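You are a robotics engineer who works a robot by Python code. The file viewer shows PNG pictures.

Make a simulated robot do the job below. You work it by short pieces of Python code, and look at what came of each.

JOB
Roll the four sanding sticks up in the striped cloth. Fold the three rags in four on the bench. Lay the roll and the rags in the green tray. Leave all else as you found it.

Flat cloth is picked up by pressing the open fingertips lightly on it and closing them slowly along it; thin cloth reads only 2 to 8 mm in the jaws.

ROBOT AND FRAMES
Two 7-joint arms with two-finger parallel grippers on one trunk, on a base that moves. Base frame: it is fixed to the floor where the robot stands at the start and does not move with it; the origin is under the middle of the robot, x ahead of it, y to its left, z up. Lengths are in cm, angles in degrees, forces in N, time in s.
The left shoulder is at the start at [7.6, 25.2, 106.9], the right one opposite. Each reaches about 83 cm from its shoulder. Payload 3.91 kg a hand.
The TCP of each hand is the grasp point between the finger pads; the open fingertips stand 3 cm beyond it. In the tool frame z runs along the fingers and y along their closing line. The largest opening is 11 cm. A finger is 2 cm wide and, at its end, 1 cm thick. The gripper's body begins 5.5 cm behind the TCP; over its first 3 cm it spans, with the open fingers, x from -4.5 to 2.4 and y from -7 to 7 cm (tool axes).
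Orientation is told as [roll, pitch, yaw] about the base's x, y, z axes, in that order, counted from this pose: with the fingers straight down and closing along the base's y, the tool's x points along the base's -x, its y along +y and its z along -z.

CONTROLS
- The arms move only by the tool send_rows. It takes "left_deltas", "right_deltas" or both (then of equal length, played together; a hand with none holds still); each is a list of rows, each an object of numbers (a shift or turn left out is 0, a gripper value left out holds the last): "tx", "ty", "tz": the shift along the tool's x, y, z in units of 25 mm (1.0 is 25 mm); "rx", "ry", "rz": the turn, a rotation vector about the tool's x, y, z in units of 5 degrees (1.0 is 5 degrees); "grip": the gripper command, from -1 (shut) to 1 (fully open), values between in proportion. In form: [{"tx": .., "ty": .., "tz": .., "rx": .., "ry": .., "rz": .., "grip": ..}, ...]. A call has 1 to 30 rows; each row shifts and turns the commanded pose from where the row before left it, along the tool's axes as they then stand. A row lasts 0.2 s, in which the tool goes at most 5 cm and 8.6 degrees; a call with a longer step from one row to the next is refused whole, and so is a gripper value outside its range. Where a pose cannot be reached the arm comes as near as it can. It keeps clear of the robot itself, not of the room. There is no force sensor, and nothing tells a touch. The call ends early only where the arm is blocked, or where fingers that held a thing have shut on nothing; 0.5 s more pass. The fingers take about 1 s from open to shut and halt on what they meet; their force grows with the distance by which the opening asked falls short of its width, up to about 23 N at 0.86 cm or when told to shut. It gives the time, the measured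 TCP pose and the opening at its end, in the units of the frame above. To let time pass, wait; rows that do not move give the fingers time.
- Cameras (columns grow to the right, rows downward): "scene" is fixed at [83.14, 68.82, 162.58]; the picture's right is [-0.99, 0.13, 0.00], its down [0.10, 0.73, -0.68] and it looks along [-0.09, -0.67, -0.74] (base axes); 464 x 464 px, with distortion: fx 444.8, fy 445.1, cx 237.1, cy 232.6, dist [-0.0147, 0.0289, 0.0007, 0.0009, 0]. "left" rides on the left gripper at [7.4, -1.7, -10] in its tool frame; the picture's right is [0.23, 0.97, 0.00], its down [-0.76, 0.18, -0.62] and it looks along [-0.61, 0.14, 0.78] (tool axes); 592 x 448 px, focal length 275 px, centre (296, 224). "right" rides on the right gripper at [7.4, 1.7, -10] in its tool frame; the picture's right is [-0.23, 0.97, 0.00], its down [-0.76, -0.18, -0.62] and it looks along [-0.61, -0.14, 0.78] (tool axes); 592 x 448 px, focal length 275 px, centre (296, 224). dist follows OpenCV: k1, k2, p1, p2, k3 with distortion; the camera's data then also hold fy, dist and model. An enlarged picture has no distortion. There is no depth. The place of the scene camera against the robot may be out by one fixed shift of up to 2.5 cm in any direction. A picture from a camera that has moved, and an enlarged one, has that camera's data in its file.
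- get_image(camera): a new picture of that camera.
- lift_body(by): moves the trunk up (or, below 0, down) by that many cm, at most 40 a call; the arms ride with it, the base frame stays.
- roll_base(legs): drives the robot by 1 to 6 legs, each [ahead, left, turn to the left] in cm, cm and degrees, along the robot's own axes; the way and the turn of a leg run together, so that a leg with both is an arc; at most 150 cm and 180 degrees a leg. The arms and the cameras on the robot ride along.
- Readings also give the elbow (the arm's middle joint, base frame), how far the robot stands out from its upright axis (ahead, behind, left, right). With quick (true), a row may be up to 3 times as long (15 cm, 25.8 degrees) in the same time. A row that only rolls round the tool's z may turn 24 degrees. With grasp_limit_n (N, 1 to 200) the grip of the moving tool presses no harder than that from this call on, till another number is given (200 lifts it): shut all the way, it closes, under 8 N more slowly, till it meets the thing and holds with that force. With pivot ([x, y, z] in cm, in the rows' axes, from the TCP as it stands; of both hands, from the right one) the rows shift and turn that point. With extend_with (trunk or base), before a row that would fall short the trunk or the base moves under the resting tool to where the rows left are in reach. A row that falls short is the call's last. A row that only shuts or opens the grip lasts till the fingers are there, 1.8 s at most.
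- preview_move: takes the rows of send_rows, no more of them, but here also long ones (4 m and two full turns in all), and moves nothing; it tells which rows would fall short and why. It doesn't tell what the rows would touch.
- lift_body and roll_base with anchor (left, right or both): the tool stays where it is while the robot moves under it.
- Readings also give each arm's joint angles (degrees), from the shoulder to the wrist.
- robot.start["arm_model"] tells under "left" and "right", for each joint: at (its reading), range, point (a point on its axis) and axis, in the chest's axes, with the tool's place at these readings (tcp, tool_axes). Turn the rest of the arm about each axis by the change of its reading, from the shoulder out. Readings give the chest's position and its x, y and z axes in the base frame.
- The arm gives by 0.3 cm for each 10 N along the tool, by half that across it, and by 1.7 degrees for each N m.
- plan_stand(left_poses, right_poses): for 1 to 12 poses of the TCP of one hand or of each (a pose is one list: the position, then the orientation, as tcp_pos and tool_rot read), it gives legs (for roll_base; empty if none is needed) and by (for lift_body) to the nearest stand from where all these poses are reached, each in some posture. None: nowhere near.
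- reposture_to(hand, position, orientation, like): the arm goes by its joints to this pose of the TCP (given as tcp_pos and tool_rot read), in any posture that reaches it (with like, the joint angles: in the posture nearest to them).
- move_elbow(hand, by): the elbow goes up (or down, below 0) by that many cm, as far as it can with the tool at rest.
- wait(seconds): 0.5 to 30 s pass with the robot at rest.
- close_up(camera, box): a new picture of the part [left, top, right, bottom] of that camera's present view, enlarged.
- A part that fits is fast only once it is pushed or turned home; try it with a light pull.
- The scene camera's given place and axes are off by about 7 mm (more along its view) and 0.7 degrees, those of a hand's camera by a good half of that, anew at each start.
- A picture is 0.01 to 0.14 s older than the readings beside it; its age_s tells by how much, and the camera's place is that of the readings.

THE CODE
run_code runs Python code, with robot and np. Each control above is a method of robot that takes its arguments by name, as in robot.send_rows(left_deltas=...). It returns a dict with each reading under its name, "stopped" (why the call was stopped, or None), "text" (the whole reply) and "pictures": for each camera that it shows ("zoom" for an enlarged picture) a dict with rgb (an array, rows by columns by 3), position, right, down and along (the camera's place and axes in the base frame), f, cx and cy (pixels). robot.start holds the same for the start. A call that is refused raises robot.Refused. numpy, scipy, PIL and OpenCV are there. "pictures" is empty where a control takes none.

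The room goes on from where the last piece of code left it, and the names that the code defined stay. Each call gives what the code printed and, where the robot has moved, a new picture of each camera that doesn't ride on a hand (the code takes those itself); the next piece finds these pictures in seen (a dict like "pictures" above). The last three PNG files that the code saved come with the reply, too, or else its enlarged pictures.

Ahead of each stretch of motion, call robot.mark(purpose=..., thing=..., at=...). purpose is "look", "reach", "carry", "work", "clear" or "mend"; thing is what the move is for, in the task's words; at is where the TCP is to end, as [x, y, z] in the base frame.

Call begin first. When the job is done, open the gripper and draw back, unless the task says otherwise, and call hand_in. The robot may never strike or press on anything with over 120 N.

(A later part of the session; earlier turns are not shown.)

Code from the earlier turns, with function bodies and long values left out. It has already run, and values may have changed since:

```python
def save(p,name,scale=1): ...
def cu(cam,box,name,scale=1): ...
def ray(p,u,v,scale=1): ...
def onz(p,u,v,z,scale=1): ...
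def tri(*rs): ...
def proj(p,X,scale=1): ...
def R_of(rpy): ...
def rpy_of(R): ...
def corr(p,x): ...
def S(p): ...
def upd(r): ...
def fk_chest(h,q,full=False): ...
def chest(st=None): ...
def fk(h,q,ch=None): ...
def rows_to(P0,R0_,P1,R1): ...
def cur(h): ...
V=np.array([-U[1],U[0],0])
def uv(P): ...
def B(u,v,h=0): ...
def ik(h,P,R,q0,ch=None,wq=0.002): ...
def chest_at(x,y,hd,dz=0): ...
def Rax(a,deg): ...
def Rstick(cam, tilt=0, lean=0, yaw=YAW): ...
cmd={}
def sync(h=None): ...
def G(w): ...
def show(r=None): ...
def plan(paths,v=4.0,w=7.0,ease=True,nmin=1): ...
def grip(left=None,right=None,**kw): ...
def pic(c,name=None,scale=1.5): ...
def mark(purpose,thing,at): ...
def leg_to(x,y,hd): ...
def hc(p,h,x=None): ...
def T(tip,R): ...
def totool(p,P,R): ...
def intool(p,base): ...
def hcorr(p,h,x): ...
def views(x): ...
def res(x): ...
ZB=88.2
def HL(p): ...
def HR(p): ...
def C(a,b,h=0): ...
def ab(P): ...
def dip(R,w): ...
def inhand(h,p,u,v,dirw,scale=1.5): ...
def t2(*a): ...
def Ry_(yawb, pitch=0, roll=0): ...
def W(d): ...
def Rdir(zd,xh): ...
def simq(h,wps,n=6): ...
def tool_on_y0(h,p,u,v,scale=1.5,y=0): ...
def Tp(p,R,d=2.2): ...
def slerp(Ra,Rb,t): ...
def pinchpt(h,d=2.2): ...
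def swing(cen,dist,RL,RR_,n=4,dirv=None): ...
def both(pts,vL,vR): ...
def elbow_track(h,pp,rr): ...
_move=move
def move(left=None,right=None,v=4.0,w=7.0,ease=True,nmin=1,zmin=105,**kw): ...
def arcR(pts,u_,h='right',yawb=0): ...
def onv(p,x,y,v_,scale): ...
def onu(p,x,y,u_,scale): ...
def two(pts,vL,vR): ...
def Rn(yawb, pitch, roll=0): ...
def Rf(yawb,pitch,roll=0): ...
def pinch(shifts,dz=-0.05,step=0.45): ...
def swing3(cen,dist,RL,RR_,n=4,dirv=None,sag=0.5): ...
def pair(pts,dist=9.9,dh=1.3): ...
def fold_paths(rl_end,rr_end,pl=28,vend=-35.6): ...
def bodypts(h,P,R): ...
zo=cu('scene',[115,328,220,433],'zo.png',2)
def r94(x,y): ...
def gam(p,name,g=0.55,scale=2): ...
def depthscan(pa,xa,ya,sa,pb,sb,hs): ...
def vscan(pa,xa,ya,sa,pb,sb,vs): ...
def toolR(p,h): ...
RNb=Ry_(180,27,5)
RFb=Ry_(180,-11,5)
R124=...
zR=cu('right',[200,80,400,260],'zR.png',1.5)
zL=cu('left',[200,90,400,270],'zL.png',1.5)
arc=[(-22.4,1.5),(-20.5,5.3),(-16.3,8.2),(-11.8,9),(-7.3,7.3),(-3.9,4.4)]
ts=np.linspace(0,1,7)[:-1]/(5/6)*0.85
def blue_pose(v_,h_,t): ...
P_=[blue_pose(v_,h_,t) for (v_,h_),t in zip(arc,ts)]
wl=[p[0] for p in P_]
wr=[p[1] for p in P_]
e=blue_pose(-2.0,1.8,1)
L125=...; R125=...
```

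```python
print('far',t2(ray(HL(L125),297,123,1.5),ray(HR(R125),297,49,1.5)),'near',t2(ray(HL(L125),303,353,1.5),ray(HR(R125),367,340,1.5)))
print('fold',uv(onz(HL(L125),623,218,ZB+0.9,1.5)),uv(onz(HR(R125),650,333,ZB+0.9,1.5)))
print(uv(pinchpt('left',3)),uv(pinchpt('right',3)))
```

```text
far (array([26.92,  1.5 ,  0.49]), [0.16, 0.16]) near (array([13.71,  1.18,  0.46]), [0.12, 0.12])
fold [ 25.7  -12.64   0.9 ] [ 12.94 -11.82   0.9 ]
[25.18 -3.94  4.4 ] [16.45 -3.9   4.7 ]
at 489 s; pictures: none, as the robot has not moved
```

```python
RL_=Ry_(180,-11,-12);RL_2=Ry_(180,-11,-3);RR_=Ry_(180,23,9);RR_2=Ry_(180,23,14)
wl=[(T(B(25.4,-2.5,2.7),RL_),RL_,0),(T(B(25.5,-1.9,1.4),RL_),RL_,0)]
wr=[(T(B(16.7,-2.5,3.0),RR_),RR_,0),(T(B(16.8,-1.9,1.7),RR_),RR_,0)]
wl2=[(T(B(25.5,-1.2,1.5),RL_),RL_,1.4),(T(B(25.5,-0.5,1.6),RL_2),RL_2,2.6),(T(B(25.5,0.2,3.2),RL_2),RL_2,2.6),(T(B(25,0.5,9),RL_2),RL_2,3)]
wr2=[(T(B(16.8,-1.2,1.8),RR_),RR_,1.4),(T(B(16.8,-0.5,1.9),RR_2),RR_2,2.6),(T(B(16.8,0.4,3.4),RR_2),RR_2,2.6),(T(B(15,-2,9),RR_2),RR_2,3)]
if move(left=wl+wl2,right=wr+wr2,v=1,dry=True):
    mark('work','blue rag',wl[-1][0])
    move(left=wl,right=wr,v=1.2,zmin=102)
    mark('clear','blue rag',wl2[-1][0])
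    move(left=wl2,right=wr2,v=1.0,zmin=102)
    L126=pic('left');R126=pic('right')
    gam(L126,'L126.png',0.65,1.5);gam(R126,'R126.png',0.65,1.5)
```

```text
left elbow min z 111.3 end [ 55.  21. 116.] q [139.  31. -98.  77. -66. 100.  47.]
right elbow min z 115.9 end [ 51. -39. 119.] q [144.  -4. -94.  95. -94.  73. 100.]
PREVIEW 16 rows: every row is in reach
left 6 rows; err [-0.14  0.06  0.03] 0.5 uvh [25.91 -1.23  4.31] w 0.41
right 6 rows; err [-0.12  0.01 -0.15] 0.21 uvh [15.53 -2.37  4.28] w 0.33
elbows [ 56.  22. 111.] [ 52. -36. 116.]
left 13 rows; err [-0.11  0.13  0.06] 0.53 uvh [25.45  0.77 12.  ] w 2.89
right 13 rows; err [-0.16  0.   -0.12] 0.19 uvh [13.71 -2.74 11.56] w 2.85
elbows [ 55.  21. 116.] [ 50. -39. 120.]
at 494 s; pictures: scene, L126.png, R126.png
```

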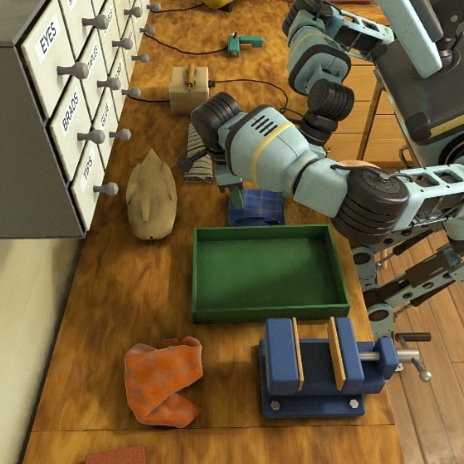

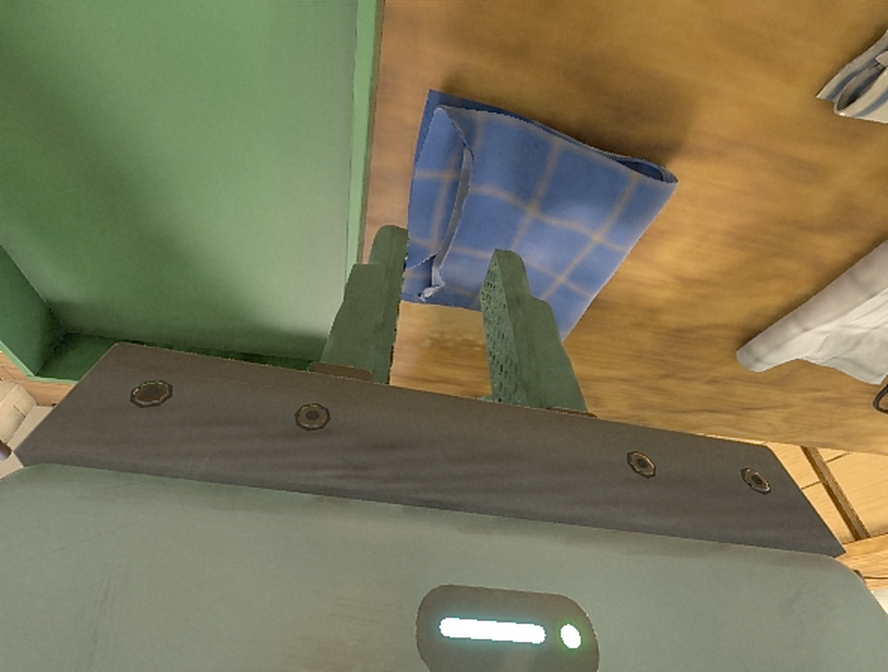

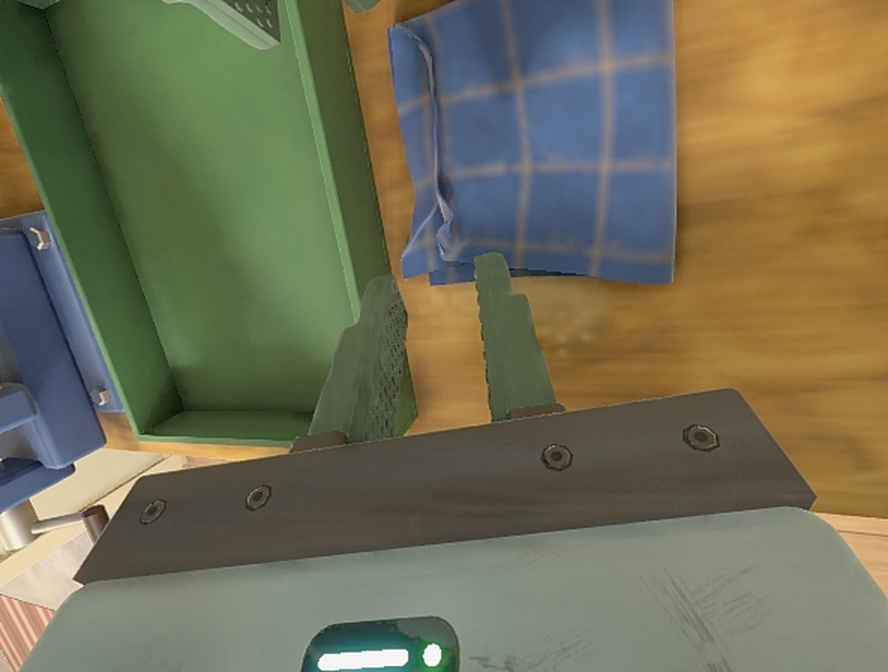

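```python
f=pic('scene');gam(f,'s.png',0.8)
zv=cu('scene',[240,290,440,440],'zv.png',2)
for px in [(767,731),(540,573),(590,882),(700,680),(690,800)]: print(px,[uv(onz(S(zo),*px,ZB+h,2)).round(1).tolist() for h in (0.5,2,3.5)])
print('bench edge',[uv(onz(HR(R126),*px,ZB,1.5)) for px in [(886,517),(820,510)]],[uv(onz(HR(R124),*px,ZB,1.5)) for px in [(0,575),(75,575),(886,567)]])
```

```text
(767, 731) [[32.1, 42.4, 0.5], [32.0, 43.0, 2.0], [31.9, 43.6, 3.5]]
(540, 573) [[36.5, 39.3, 0.5], [36.4, 39.9, 2.0], [36.2, 40.5, 3.5]]
(590, 882) [[35.2, 45.1, 0.5], [35.1, 45.6, 2.0], [34.9, 46.1, 3.5]]
(700, 680) [[33.4, 41.4, 0.5], [33.2, 42.0, 2.0], [33.1, 42.6, 3.5]]
(690, 800) [[33.5, 43.7, 0.5], [33.3, 44.2, 2.0], [33.2, 44.8, 3.5]]
bench edge [array([  0.27, -21.28,   0.  ]), array([  0.32, -18.6 ,   0.  ])] [array([-0.25, 13.77,  0.  ]), array([-0.22,  6.92,  0.  ]), array([  0.37, -38.12,   0.  ])]
at 494 s; pictures: s.png, zv.png
```

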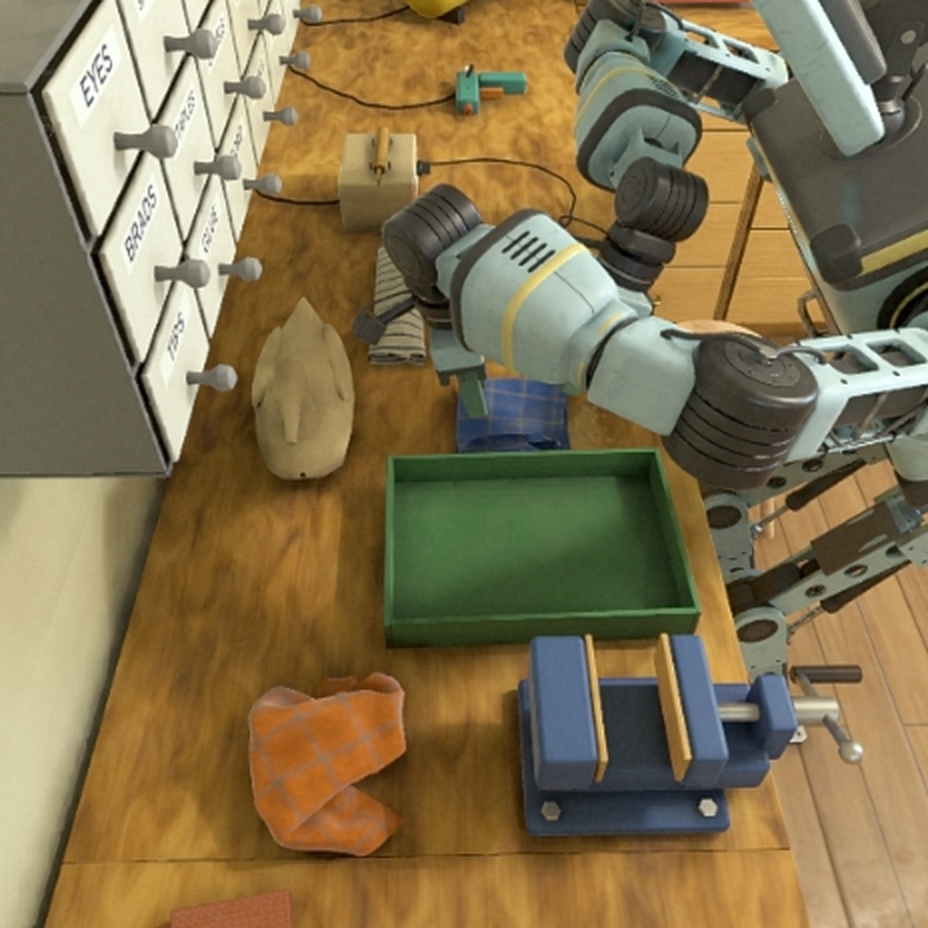

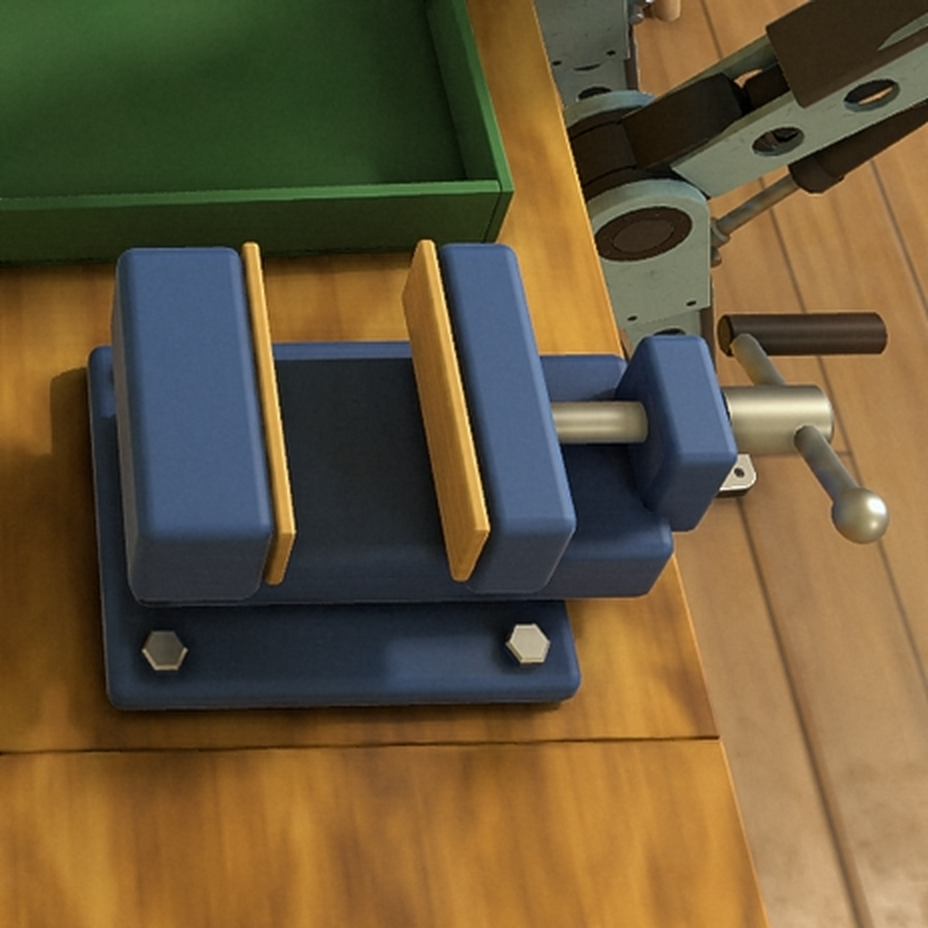

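```python
import inspect
p=pic('scene','s.png')
pl=pic('left','l.png'); pr=pic('right','r.png')
show()
```

```text
left uvh [25.45  0.77 12.  ] xyz [72.37, -2.16, 100.2] rot [3.5, -11.0, 173.5] w 2.89 q [139, 32, -98, 78, -66, 100, 47] elb [ 55.  21. 116.]
right uvh [13.71 -2.74 11.56] xyz [60.3, -4.3, 99.76] rot [-13.9, 23.0, 173.6] w 2.85 q [144, -4, -94, 95, -93, 72, 100] elb [ 50. -39. 120.]
t 493.9 base [14.81, -14.98, -6.1] chest [20.53, -15.64, 108.27] stopped None
at 494 s; pictures: s.png, l.png, r.png
```

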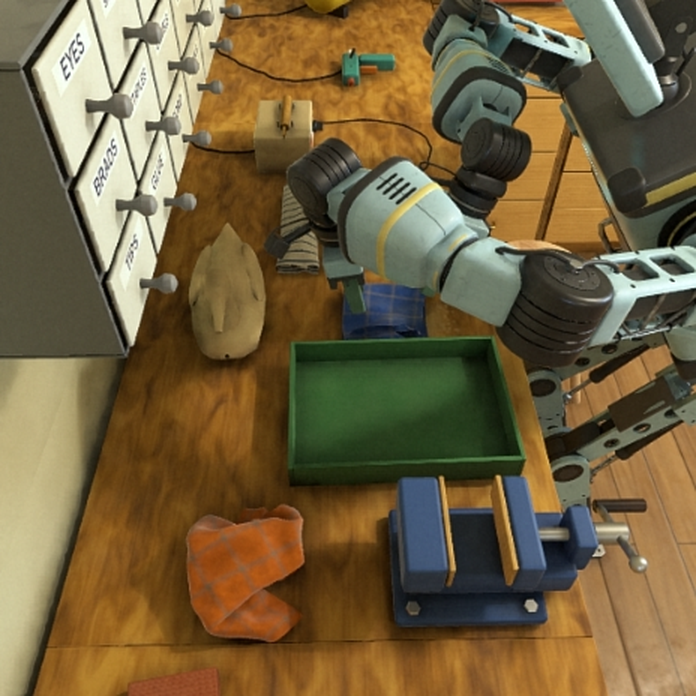

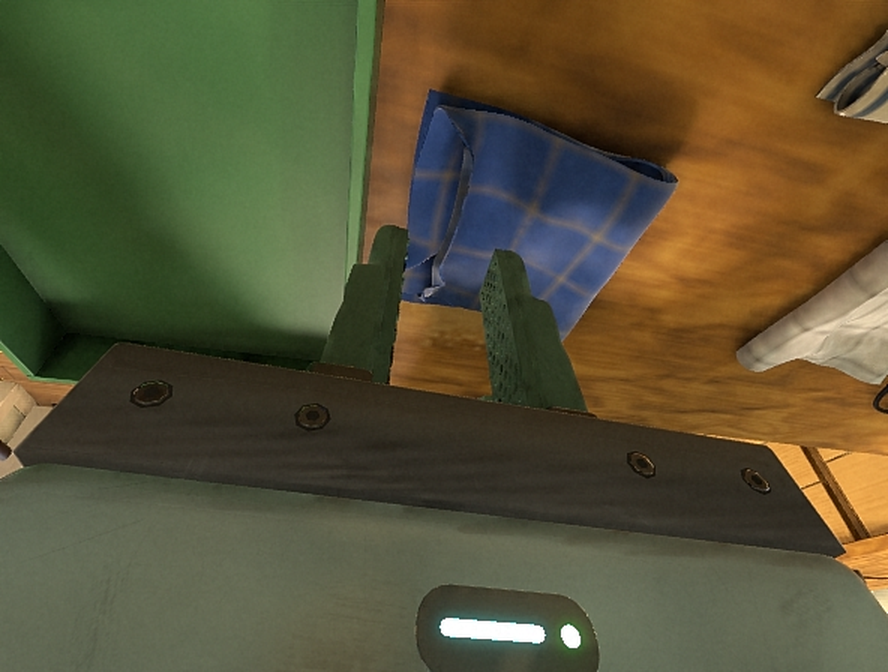

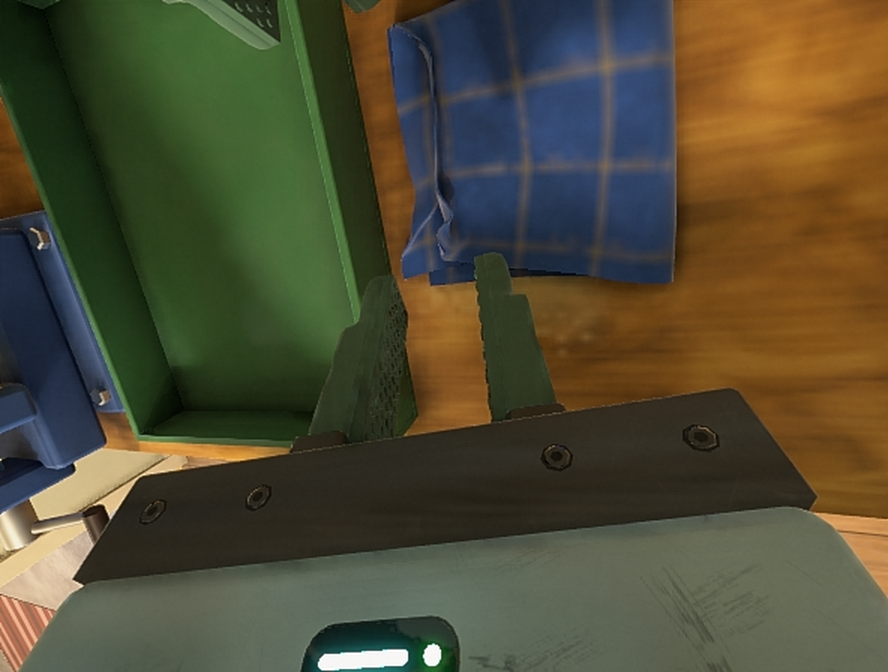

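```python
z1=cu('scene',[112,325,222,435],'z1.png',2)
print(z1['rgb'].shape)
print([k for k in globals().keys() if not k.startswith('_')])
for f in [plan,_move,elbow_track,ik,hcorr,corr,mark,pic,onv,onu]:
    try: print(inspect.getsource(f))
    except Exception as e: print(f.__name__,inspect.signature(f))
```

```text
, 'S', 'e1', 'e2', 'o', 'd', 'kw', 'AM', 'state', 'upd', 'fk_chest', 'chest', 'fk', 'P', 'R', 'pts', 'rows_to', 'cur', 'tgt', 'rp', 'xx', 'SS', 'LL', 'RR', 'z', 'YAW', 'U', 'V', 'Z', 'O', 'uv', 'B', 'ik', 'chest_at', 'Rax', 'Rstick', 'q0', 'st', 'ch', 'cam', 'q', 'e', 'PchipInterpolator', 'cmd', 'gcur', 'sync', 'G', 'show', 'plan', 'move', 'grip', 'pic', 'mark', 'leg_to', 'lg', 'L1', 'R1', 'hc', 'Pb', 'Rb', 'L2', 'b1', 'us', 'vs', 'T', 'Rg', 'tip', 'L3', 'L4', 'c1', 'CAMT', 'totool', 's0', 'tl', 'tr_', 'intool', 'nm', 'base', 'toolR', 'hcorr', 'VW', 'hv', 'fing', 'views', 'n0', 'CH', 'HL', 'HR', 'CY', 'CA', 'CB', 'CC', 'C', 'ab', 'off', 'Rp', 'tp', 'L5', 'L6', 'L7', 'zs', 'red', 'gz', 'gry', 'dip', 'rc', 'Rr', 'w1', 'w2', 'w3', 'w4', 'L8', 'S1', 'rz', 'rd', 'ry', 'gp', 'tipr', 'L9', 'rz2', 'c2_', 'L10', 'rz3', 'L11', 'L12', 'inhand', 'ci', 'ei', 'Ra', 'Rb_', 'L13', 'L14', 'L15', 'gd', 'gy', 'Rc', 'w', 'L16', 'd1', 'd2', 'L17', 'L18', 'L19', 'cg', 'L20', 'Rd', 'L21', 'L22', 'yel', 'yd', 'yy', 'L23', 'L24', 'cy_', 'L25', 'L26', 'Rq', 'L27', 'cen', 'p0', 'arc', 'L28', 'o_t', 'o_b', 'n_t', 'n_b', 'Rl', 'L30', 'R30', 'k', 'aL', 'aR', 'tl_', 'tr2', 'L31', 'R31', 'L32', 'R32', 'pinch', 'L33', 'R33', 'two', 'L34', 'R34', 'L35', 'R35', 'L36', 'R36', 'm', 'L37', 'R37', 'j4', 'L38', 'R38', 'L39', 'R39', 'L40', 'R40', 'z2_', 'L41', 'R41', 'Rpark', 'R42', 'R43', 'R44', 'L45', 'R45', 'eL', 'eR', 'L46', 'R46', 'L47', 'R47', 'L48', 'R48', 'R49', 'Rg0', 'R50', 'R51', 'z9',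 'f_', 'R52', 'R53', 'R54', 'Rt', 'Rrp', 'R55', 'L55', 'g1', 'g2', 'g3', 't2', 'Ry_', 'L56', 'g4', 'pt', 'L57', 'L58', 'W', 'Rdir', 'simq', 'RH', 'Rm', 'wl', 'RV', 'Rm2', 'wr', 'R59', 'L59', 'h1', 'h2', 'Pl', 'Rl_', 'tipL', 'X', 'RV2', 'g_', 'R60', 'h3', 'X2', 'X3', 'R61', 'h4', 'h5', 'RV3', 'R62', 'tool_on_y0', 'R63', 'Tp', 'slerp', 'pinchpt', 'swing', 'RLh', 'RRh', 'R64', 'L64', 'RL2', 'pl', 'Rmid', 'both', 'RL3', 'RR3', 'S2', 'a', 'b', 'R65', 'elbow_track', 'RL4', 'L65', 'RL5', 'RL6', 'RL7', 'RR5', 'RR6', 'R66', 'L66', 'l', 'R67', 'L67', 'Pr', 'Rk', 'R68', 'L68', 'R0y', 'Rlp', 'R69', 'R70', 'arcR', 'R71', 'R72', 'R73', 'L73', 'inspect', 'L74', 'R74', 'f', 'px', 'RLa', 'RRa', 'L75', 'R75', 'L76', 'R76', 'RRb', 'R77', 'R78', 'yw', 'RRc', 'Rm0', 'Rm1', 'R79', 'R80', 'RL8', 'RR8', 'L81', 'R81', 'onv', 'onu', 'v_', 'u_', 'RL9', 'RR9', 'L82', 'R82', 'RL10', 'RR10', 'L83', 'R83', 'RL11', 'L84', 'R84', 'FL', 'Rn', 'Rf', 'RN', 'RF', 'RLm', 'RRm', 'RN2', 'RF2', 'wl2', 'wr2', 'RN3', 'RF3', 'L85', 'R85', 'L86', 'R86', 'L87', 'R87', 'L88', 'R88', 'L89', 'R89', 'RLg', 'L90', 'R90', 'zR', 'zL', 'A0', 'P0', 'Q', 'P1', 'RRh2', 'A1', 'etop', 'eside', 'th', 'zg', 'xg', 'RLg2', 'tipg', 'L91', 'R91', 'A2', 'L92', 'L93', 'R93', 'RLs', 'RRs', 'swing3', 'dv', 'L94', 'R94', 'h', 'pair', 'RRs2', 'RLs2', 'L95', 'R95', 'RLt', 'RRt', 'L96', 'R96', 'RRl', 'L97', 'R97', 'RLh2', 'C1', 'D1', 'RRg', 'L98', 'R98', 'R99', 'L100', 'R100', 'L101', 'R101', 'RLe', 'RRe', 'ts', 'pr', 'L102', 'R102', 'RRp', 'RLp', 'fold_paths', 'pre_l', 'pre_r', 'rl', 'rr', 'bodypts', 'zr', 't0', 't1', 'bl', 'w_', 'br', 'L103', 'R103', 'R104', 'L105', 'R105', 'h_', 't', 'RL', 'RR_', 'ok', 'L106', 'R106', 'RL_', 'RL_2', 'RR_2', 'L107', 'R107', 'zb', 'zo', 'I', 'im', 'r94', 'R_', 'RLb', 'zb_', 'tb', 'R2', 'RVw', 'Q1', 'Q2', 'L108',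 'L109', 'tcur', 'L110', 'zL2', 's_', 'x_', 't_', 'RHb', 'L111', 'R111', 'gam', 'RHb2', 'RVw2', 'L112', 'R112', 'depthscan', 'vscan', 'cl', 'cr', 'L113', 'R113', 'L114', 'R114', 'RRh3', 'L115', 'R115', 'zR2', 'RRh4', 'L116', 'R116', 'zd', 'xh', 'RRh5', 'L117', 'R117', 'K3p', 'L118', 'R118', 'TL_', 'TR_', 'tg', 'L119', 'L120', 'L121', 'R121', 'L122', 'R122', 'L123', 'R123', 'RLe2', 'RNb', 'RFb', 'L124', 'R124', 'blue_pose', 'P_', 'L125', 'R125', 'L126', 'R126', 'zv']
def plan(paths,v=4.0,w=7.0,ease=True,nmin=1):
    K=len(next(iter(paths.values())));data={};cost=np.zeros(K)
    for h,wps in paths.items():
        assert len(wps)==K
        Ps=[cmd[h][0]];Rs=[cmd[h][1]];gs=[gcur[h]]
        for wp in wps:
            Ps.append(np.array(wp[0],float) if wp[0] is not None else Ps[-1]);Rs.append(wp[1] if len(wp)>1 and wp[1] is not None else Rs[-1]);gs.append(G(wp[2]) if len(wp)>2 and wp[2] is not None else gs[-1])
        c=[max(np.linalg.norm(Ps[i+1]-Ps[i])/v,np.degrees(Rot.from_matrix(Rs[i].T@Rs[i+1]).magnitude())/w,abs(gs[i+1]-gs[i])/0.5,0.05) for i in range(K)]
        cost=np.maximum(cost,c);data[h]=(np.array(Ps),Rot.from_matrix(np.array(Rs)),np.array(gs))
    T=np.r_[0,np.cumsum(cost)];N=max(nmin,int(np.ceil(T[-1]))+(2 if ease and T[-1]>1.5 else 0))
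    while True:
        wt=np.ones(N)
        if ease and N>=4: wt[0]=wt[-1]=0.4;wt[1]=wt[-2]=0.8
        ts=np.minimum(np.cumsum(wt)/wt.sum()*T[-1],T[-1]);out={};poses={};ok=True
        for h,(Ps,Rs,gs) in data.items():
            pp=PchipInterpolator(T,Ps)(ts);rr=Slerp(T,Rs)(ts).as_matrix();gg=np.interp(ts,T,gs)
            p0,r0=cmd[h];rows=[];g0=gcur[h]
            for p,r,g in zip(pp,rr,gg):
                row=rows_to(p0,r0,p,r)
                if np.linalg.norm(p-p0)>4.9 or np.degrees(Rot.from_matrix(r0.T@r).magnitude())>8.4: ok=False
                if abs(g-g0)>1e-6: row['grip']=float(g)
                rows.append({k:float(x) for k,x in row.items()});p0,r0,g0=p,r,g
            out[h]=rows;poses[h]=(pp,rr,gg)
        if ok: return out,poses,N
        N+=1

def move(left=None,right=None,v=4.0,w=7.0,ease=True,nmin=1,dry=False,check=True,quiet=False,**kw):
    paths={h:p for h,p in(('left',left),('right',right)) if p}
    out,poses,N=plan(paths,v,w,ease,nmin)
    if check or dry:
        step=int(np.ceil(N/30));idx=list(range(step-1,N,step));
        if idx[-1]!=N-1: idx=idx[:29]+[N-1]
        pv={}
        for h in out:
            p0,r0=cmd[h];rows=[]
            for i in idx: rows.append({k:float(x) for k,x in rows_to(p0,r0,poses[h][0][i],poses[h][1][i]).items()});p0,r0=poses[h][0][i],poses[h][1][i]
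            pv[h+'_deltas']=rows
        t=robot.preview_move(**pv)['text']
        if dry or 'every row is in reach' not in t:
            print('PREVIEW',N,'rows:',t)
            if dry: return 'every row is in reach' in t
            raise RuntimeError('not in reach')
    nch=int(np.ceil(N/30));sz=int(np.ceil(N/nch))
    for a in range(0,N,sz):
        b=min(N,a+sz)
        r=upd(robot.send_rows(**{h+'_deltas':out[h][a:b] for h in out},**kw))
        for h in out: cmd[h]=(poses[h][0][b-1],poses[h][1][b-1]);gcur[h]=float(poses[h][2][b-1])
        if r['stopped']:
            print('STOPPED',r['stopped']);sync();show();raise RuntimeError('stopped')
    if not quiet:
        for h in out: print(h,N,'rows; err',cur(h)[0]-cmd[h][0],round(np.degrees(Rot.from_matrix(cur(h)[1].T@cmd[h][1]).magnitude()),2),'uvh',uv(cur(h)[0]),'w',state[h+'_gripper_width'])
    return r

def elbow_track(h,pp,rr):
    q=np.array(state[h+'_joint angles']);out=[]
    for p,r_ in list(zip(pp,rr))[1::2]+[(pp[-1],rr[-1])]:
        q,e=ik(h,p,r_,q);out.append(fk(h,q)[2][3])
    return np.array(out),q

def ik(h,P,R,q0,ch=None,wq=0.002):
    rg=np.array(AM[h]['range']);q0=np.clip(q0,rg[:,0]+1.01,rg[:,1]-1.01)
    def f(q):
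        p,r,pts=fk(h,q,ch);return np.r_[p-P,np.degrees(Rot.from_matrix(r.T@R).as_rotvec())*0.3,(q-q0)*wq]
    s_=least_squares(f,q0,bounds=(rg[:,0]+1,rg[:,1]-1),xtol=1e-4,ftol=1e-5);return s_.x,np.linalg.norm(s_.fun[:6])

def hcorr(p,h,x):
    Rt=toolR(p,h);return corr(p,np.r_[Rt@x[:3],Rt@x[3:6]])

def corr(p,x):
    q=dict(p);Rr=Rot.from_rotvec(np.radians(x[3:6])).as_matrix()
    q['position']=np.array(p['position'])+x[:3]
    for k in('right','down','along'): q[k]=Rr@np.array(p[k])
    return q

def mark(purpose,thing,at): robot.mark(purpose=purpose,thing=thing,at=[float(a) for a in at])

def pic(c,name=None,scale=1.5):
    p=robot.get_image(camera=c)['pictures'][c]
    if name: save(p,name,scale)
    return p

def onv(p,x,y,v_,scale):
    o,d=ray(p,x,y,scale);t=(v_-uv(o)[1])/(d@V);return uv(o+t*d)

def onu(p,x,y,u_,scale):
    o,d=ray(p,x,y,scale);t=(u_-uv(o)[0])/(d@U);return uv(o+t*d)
at 494 s; pictures: z1.png
```

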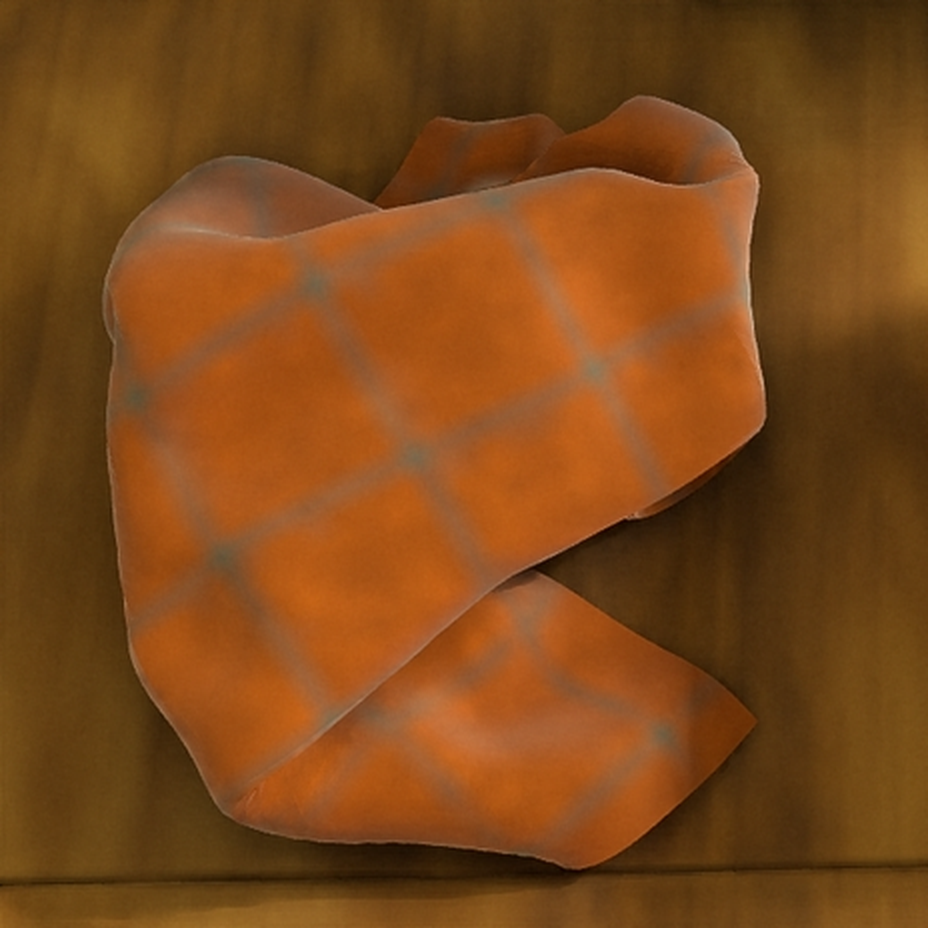

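```python
zo=z1
for nm_,(x,y) in dict(c=(755,720),e=(580,868),f=(540,572),f1=(700,668),e1=(670,797)).items():
    print(nm_,[uv(onz(S(zo),x,y,ZB+hh,2)).round(1).tolist() for hh in (0.3,1.5,3)])
az=np.radians(42);ed=np.array([np.cos(az),np.sin(az),0]);nd=np.array([-np.sin(az),np.cos(az),0])
t_=np.radians(16)
zd=ed*np.sin(t_)+np.array([0,0,-np.cos(t_)])
RLo=Rdir(zd,ed)
print(RLo[:,1]@W(nd))
cO=np.array([32.0,42.4,0])
tip=cO+ed*1.2-nd*1.5
Rmid=slerp(cmd['left'][1],RLo,0.45)
path=[(T(B(26,14,17),Rmid),Rmid,3.4),(T(B(*(tip+[-1.5,-2.5,11])),RLo),RLo,3.8)]
simq('left',path+[(T(B(*(tip+[0,0,0.2])),RLo),RLo,3.8)])
print(move(left=path+[(T(B(*(tip+[0,0,0.2])),RLo),RLo,3.8)],dry=True))
bp=bodypts('left',T(B(*(tip+[0,0,0.2])),RLo),RLo);print(bp.round(1))
```

```text
c [[32.1, 42.3, 0.3], [32.0, 42.7, 1.5], [32.0, 43.3, 3.0]]
e [[35.4, 45.1, 0.3], [35.3, 45.5, 1.5], [35.1, 46.0, 3.0]]
f [[36.6, 39.2, 0.3], [36.4, 39.7, 1.5], [36.3, 40.3, 3.0]]
f1 [[33.2, 41.2, 0.3], [33.2, 41.7, 1.5], [33.1, 42.3, 3.0]]
e1 [[33.7, 43.8, 0.3], [33.6, 44.2, 1.5], [33.5, 44.7, 3.0]]
-1.0000000000000002
left [ 150.   45. -100.   79.  -73.  104.   53.] 0.0 elb [-0. 28. 31.] wr [26. 14. 39.]
left [ 144.   53. -106.   53.  -91.   87.   40.] 0.0 elb [-2. 32. 27.] wr [28. 36. 32.]
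left [ 131.   52. -107.   47.  -89.   75.   36.] 0.0 elb [-1. 31. 22.] wr [29. 38. 21.]
left elbow min z 110.2 end [ 50.  31. 110.] q [ 131.   52. -107.   47.  -89.   75.   36.]
PREVIEW 16 rows: every row is in reach
True
[[24.3 42.8  7.1]
 [23.6 42.3 10. ]
 [23.2 41.9 11.9]
 [33.6 32.4  7.1]
 [33.  31.9 10. ]
 [32.6 31.5 11.9]
 [29.2 47.3  9. ]
 [28.6 46.7 11.9]
 [28.2 46.3 13.8]
 [38.6 36.9  9. ]
 [37.9 36.3 11.9]
 [37.5 35.9 13.8]
 [25.3 37.   8.8]
 [24.3 36.1 13.7]
 [28.  34.1  8.8]
 [27.  33.1 13.7]
 [31.6 45.5 17. ]
 [32.5 46.4 12.7]
 [34.8 42.  17. ]
 [35.7 42.8 12.7]
 [34.9 48.5 18.3]
 [35.8 49.3 14. ]
 [38.1 44.9 18.3]
 [39.  45.8 14. ]]
at 494 s; pictures: scene
```

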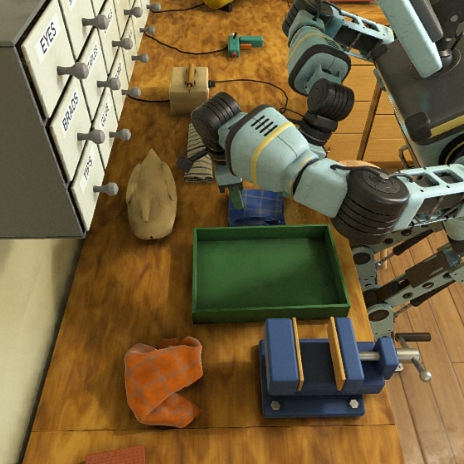

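```python
mark('reach','orange rag',T(B(*(tip+[0,0,0.2])),RLo))
move(left=path,v=4.2)
L127=pic('left','l.png');
show()
```

```text
left 13 rows; err [-0.25  0.16 -0.28] 0.56 uvh [31.52 39.16 13.6 ] w 3.77
elbows [ 48.  32. 115.] [ 50. -39. 120.]
left uvh [31.52 39.16 13.6 ] xyz [82.81, 35.28, 101.8] rot [-0.1, 15.5, -144.4] w 3.77 q [144, 54, -106, 53, -91, 88, 40] elb [ 48.  32. 115.]
right uvh [13.75 -2.71 11.54] xyz [60.35, -4.27, 99.74] rot [-13.9, 22.9, 173.6] w 2.85 q [144, -4, -94, 95, -93, 72, 100] elb [ 50. -39. 120.]
t 497.0 base [14.81, -14.98, -6.1] chest [20.57, -15.64, 108.21] stopped None
at 497 s; pictures: scene, l.png
```

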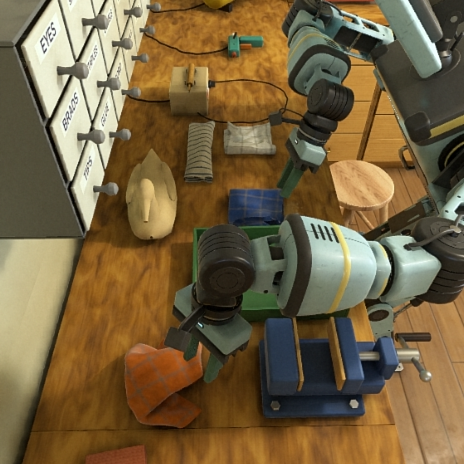

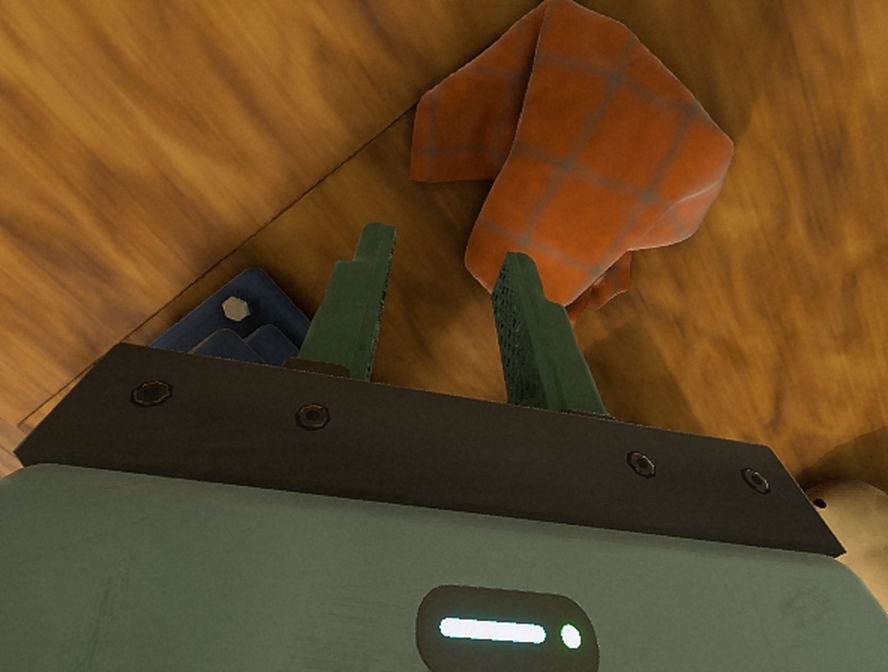

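```python
zl=cu('left',[240,30,380,170],'zl.png',2)
gam(zl,'zl.png',0.7,2)
print(zl['rgb'].shape)
zv=cu('scene',[250,305,400,455],'zv.png',2)
print(t2(ray(S(zo),755,720,2),ray(HL(L127),411,181,1.5)))
print(t2(ray(S(zo),580,868,2),ray(HL(L127),420,97,1.5)))
```

```text
(448, 592, 3)
(array([32.14, 42.24,  0.15]), [0.01, 0.01])
(array([35.17, 45.23,  0.82]), [0.2, 0.2])
at 497 s; pictures: zl.png, zv.png
```

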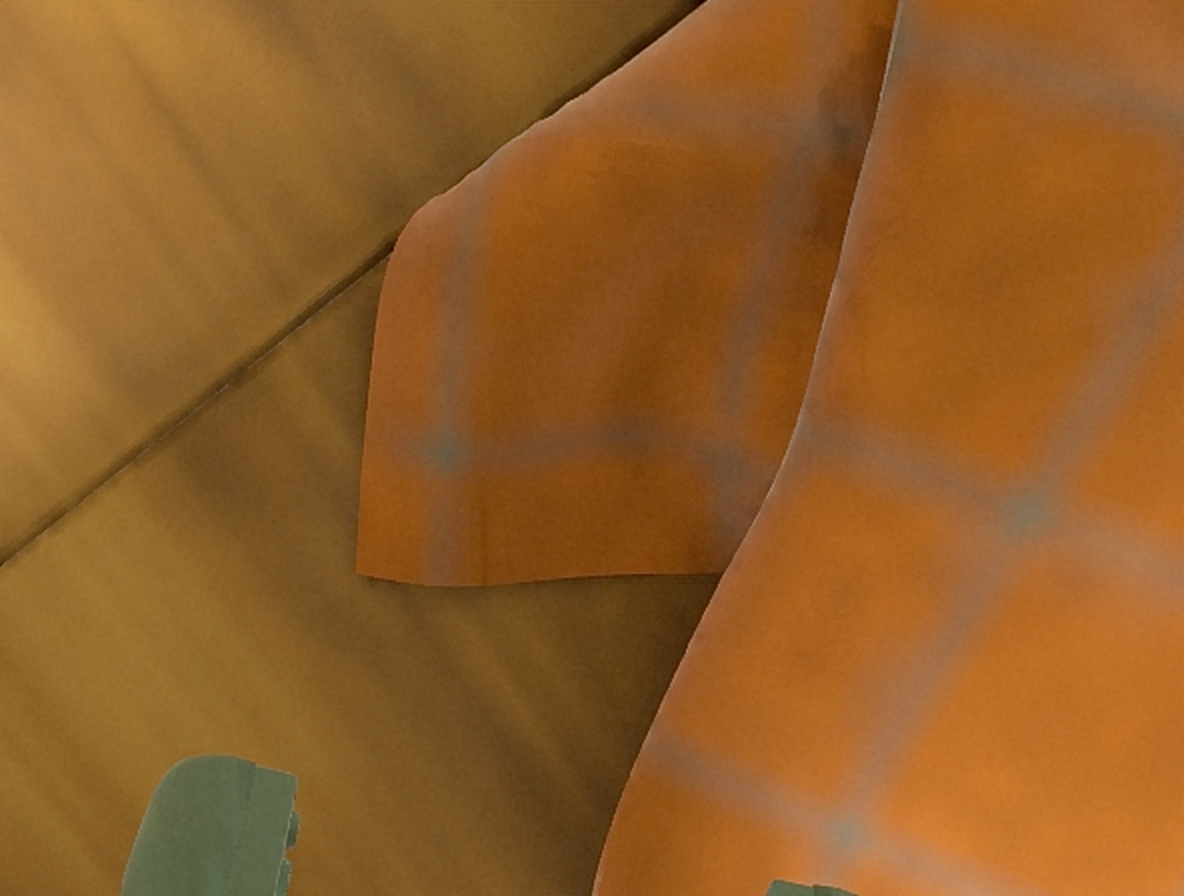

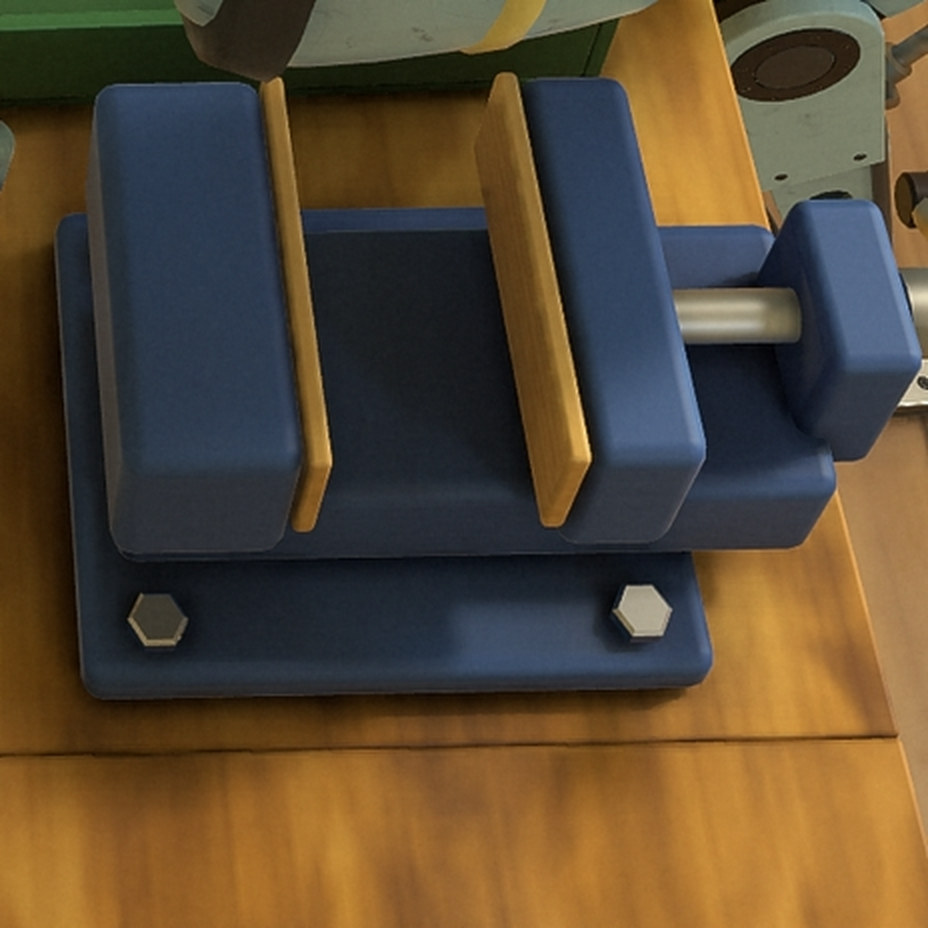

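```python
print('corner',t2(ray(S(zo),755,720,2),ray(HL(zl),357,574,2)))
print('cross',t2(ray(S(zo),664,737,2),ray(HL(zl),445,455,2)))
print('cross2',t2(ray(S(zo),523,630,2),ray(HL(zl),725,470,2)))
print('cross top',t2(ray(S(zo),417,458,2),ray(HL(zl),1028,515,2)), t2(ray(S(zo),594,370,2),ray(HL(zl),845,835,2)))
for (x,y) in [(357,574),(368,400),(385,260),(460,587),(620,574),(720,572)]:
    print((x,y),uv(onz(HL(zl),x,y,ZB+0.3,2)).round(2))
for (x,y) in [(800,420),(770,490),(720,575),(650,730),(595,890)]:
    print('top edge',(x,y),[uv(onz(HL(zl),x,y,ZB+hh,2)).round(1).tolist() for hh in (4,6)])
for hh in (8,9,10): print('vise top corner',uv(onz(S(zv),115,465,ZB+hh,2)),uv(onz(S(zv),97,90,ZB+hh,2)))
print(uv(onz(S(zv),85,680,ZB+1.2,2)),uv(onz(HL(L127),252,267,ZB+1.2,1.5)))
print(t2(ray(S(zv),115,465,2),ray(HL(L127),268,325,1.5)),t2(ray(S(zv),115,465,2),ray(HL(L127),222,330,1.5)))
```

```text
corner (array([32.14, 42.33,  0.39]), [0.02, 0.02])
cross (array([33.89, 42.83,  0.94]), [0.03, 0.03])
cross2 (array([36.73, 40.66,  0.97]), [0.03, 0.03])
cross top (array([38.59, 38.79,  4.91]), [0.0, 0.0]) (array([35.25, 36.96,  4.72]), [0.01, 0.01])
(357, 574) [32.16 42.34  0.3 ]
(368, 400) [33.51 43.9   0.3 ]
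(385, 260) [34.62 45.02  0.3 ]
(460, 587) [33.16 41.43  0.3 ]
(620, 574) [34.98 40.33  0.3 ]
(720, 572) [36.08 39.58  0.3 ]
top edge (800, 420) [[37.2, 40.9, 4.0], [36.8, 41.1, 6.0]]
top edge (770, 490) [[36.6, 40.5, 4.0], [36.3, 40.8, 6.0]]
top edge (720, 575) [[35.6, 40.1, 4.0], [35.4, 40.4, 6.0]]
top edge (650, 730) [[34.1, 39.1, 4.0], [34.0, 39.5, 6.0]]
top edge (595, 890) [[32.5, 38.0, 4.0], [32.6, 38.4, 6.0]]
vise top corner [21.24 40.68  8.  ] [20.94 29.72  8.  ]
vise top corner [21.34 41.13  9.  ] [21.04 30.33  9.  ]
vise top corner [21.44 41.57 10.  ] [21.14 30.93 10.  ]
[21.83 43.59  1.2 ] [22.02 43.85  1.2 ]
(array([21.58, 40.35,  5.16]), [1.02, 1.02]) (array([21.82, 41.75,  8.52]), [0.91, 0.91])
at 497 s; pictures: none, as the robot has not moved
```

```python
az=np.radians(45);ed=np.array([np.cos(az),np.sin(az),0]);nd=np.array([-np.sin(az),np.cos(az),0])
t_=np.radians(15)
zd=ed*np.sin(t_)+np.array([0,0,-np.cos(t_)])-nd*np.sin(np.radians(3))
RLo=Rdir(zd,ed)
cO=np.array([32.15,42.3,0])
tp_=lambda e_,n_,h_: T(B(*(cO+ed*e_+nd*n_+[0,0,h_])),RLo)
path=[(tp_(0.6,0.6,4.8),RLo,3.4),(tp_(1.35,-1.0,1.7),RLo,3.4)]
move(left=path,v=2.5)
L128=pic('left','l.png');
zl=cu('left',[180,60,420,240],'zl.png',2);gam(zl,'zl.png',0.7,2)
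print(uv(cur('left')[0]+3*cur('left')[1][:,2]))
```

```text
left 7 rows; err [-0.3   0.13 -0.32] 0.42 uvh [32.84 42.2   4.27] w 3.48
elbows [ 50.  32. 110.] [ 50. -39. 120.]
[33.48 42.63  1.37]
at 499 s; pictures: scene, l.png, zl.png
```

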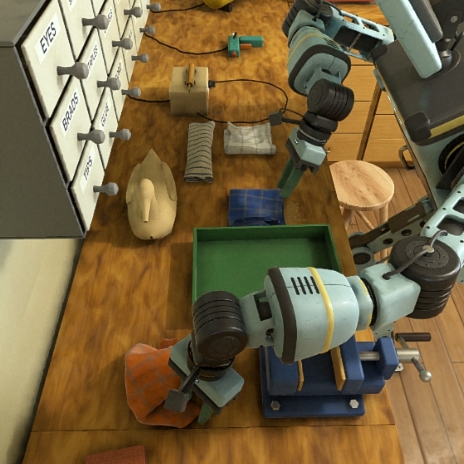

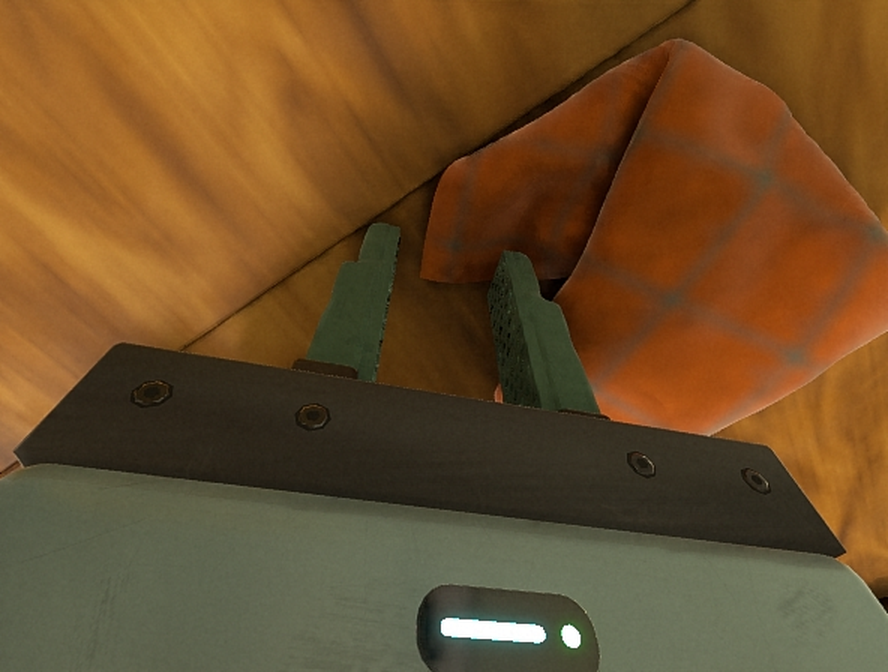

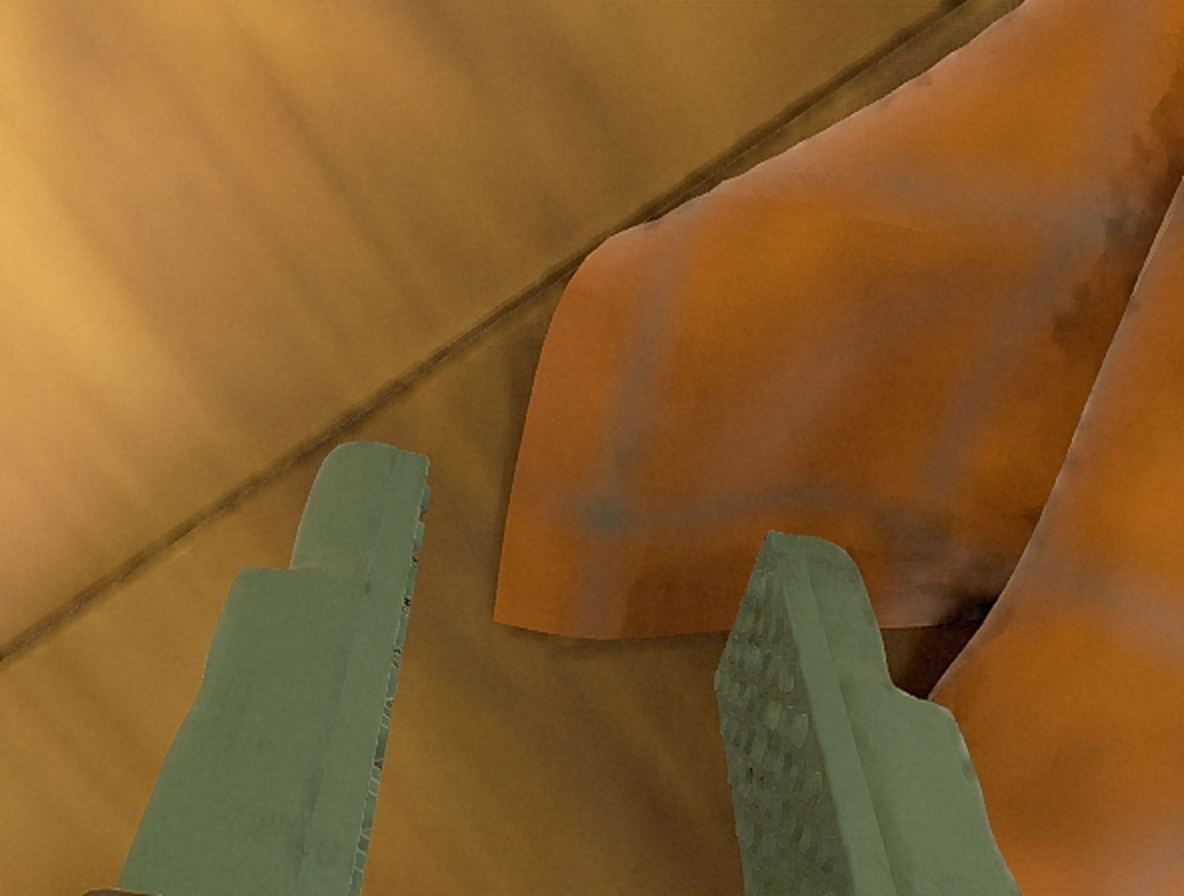

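```python
move(left=[(tp_(1.65,-1.3,0.5),RLo,3.4)],v=1.0)
print(uv(cur('left')[0]+3*cur('left')[1][:,2]))
zl=cu('left',[180,60,420,240],'zl.png',2);gam(zl,'zl.png',0.7,2)
```

```text
left 2 rows; err [-0.31  0.12 -0.15] 0.37 uvh [33.25 42.19  3.24] w 3.48
elbows [ 50.  31. 110.] [ 50. -39. 120.]
[33.89 42.62  0.34]
at 500 s; pictures: scene, zl.png
```

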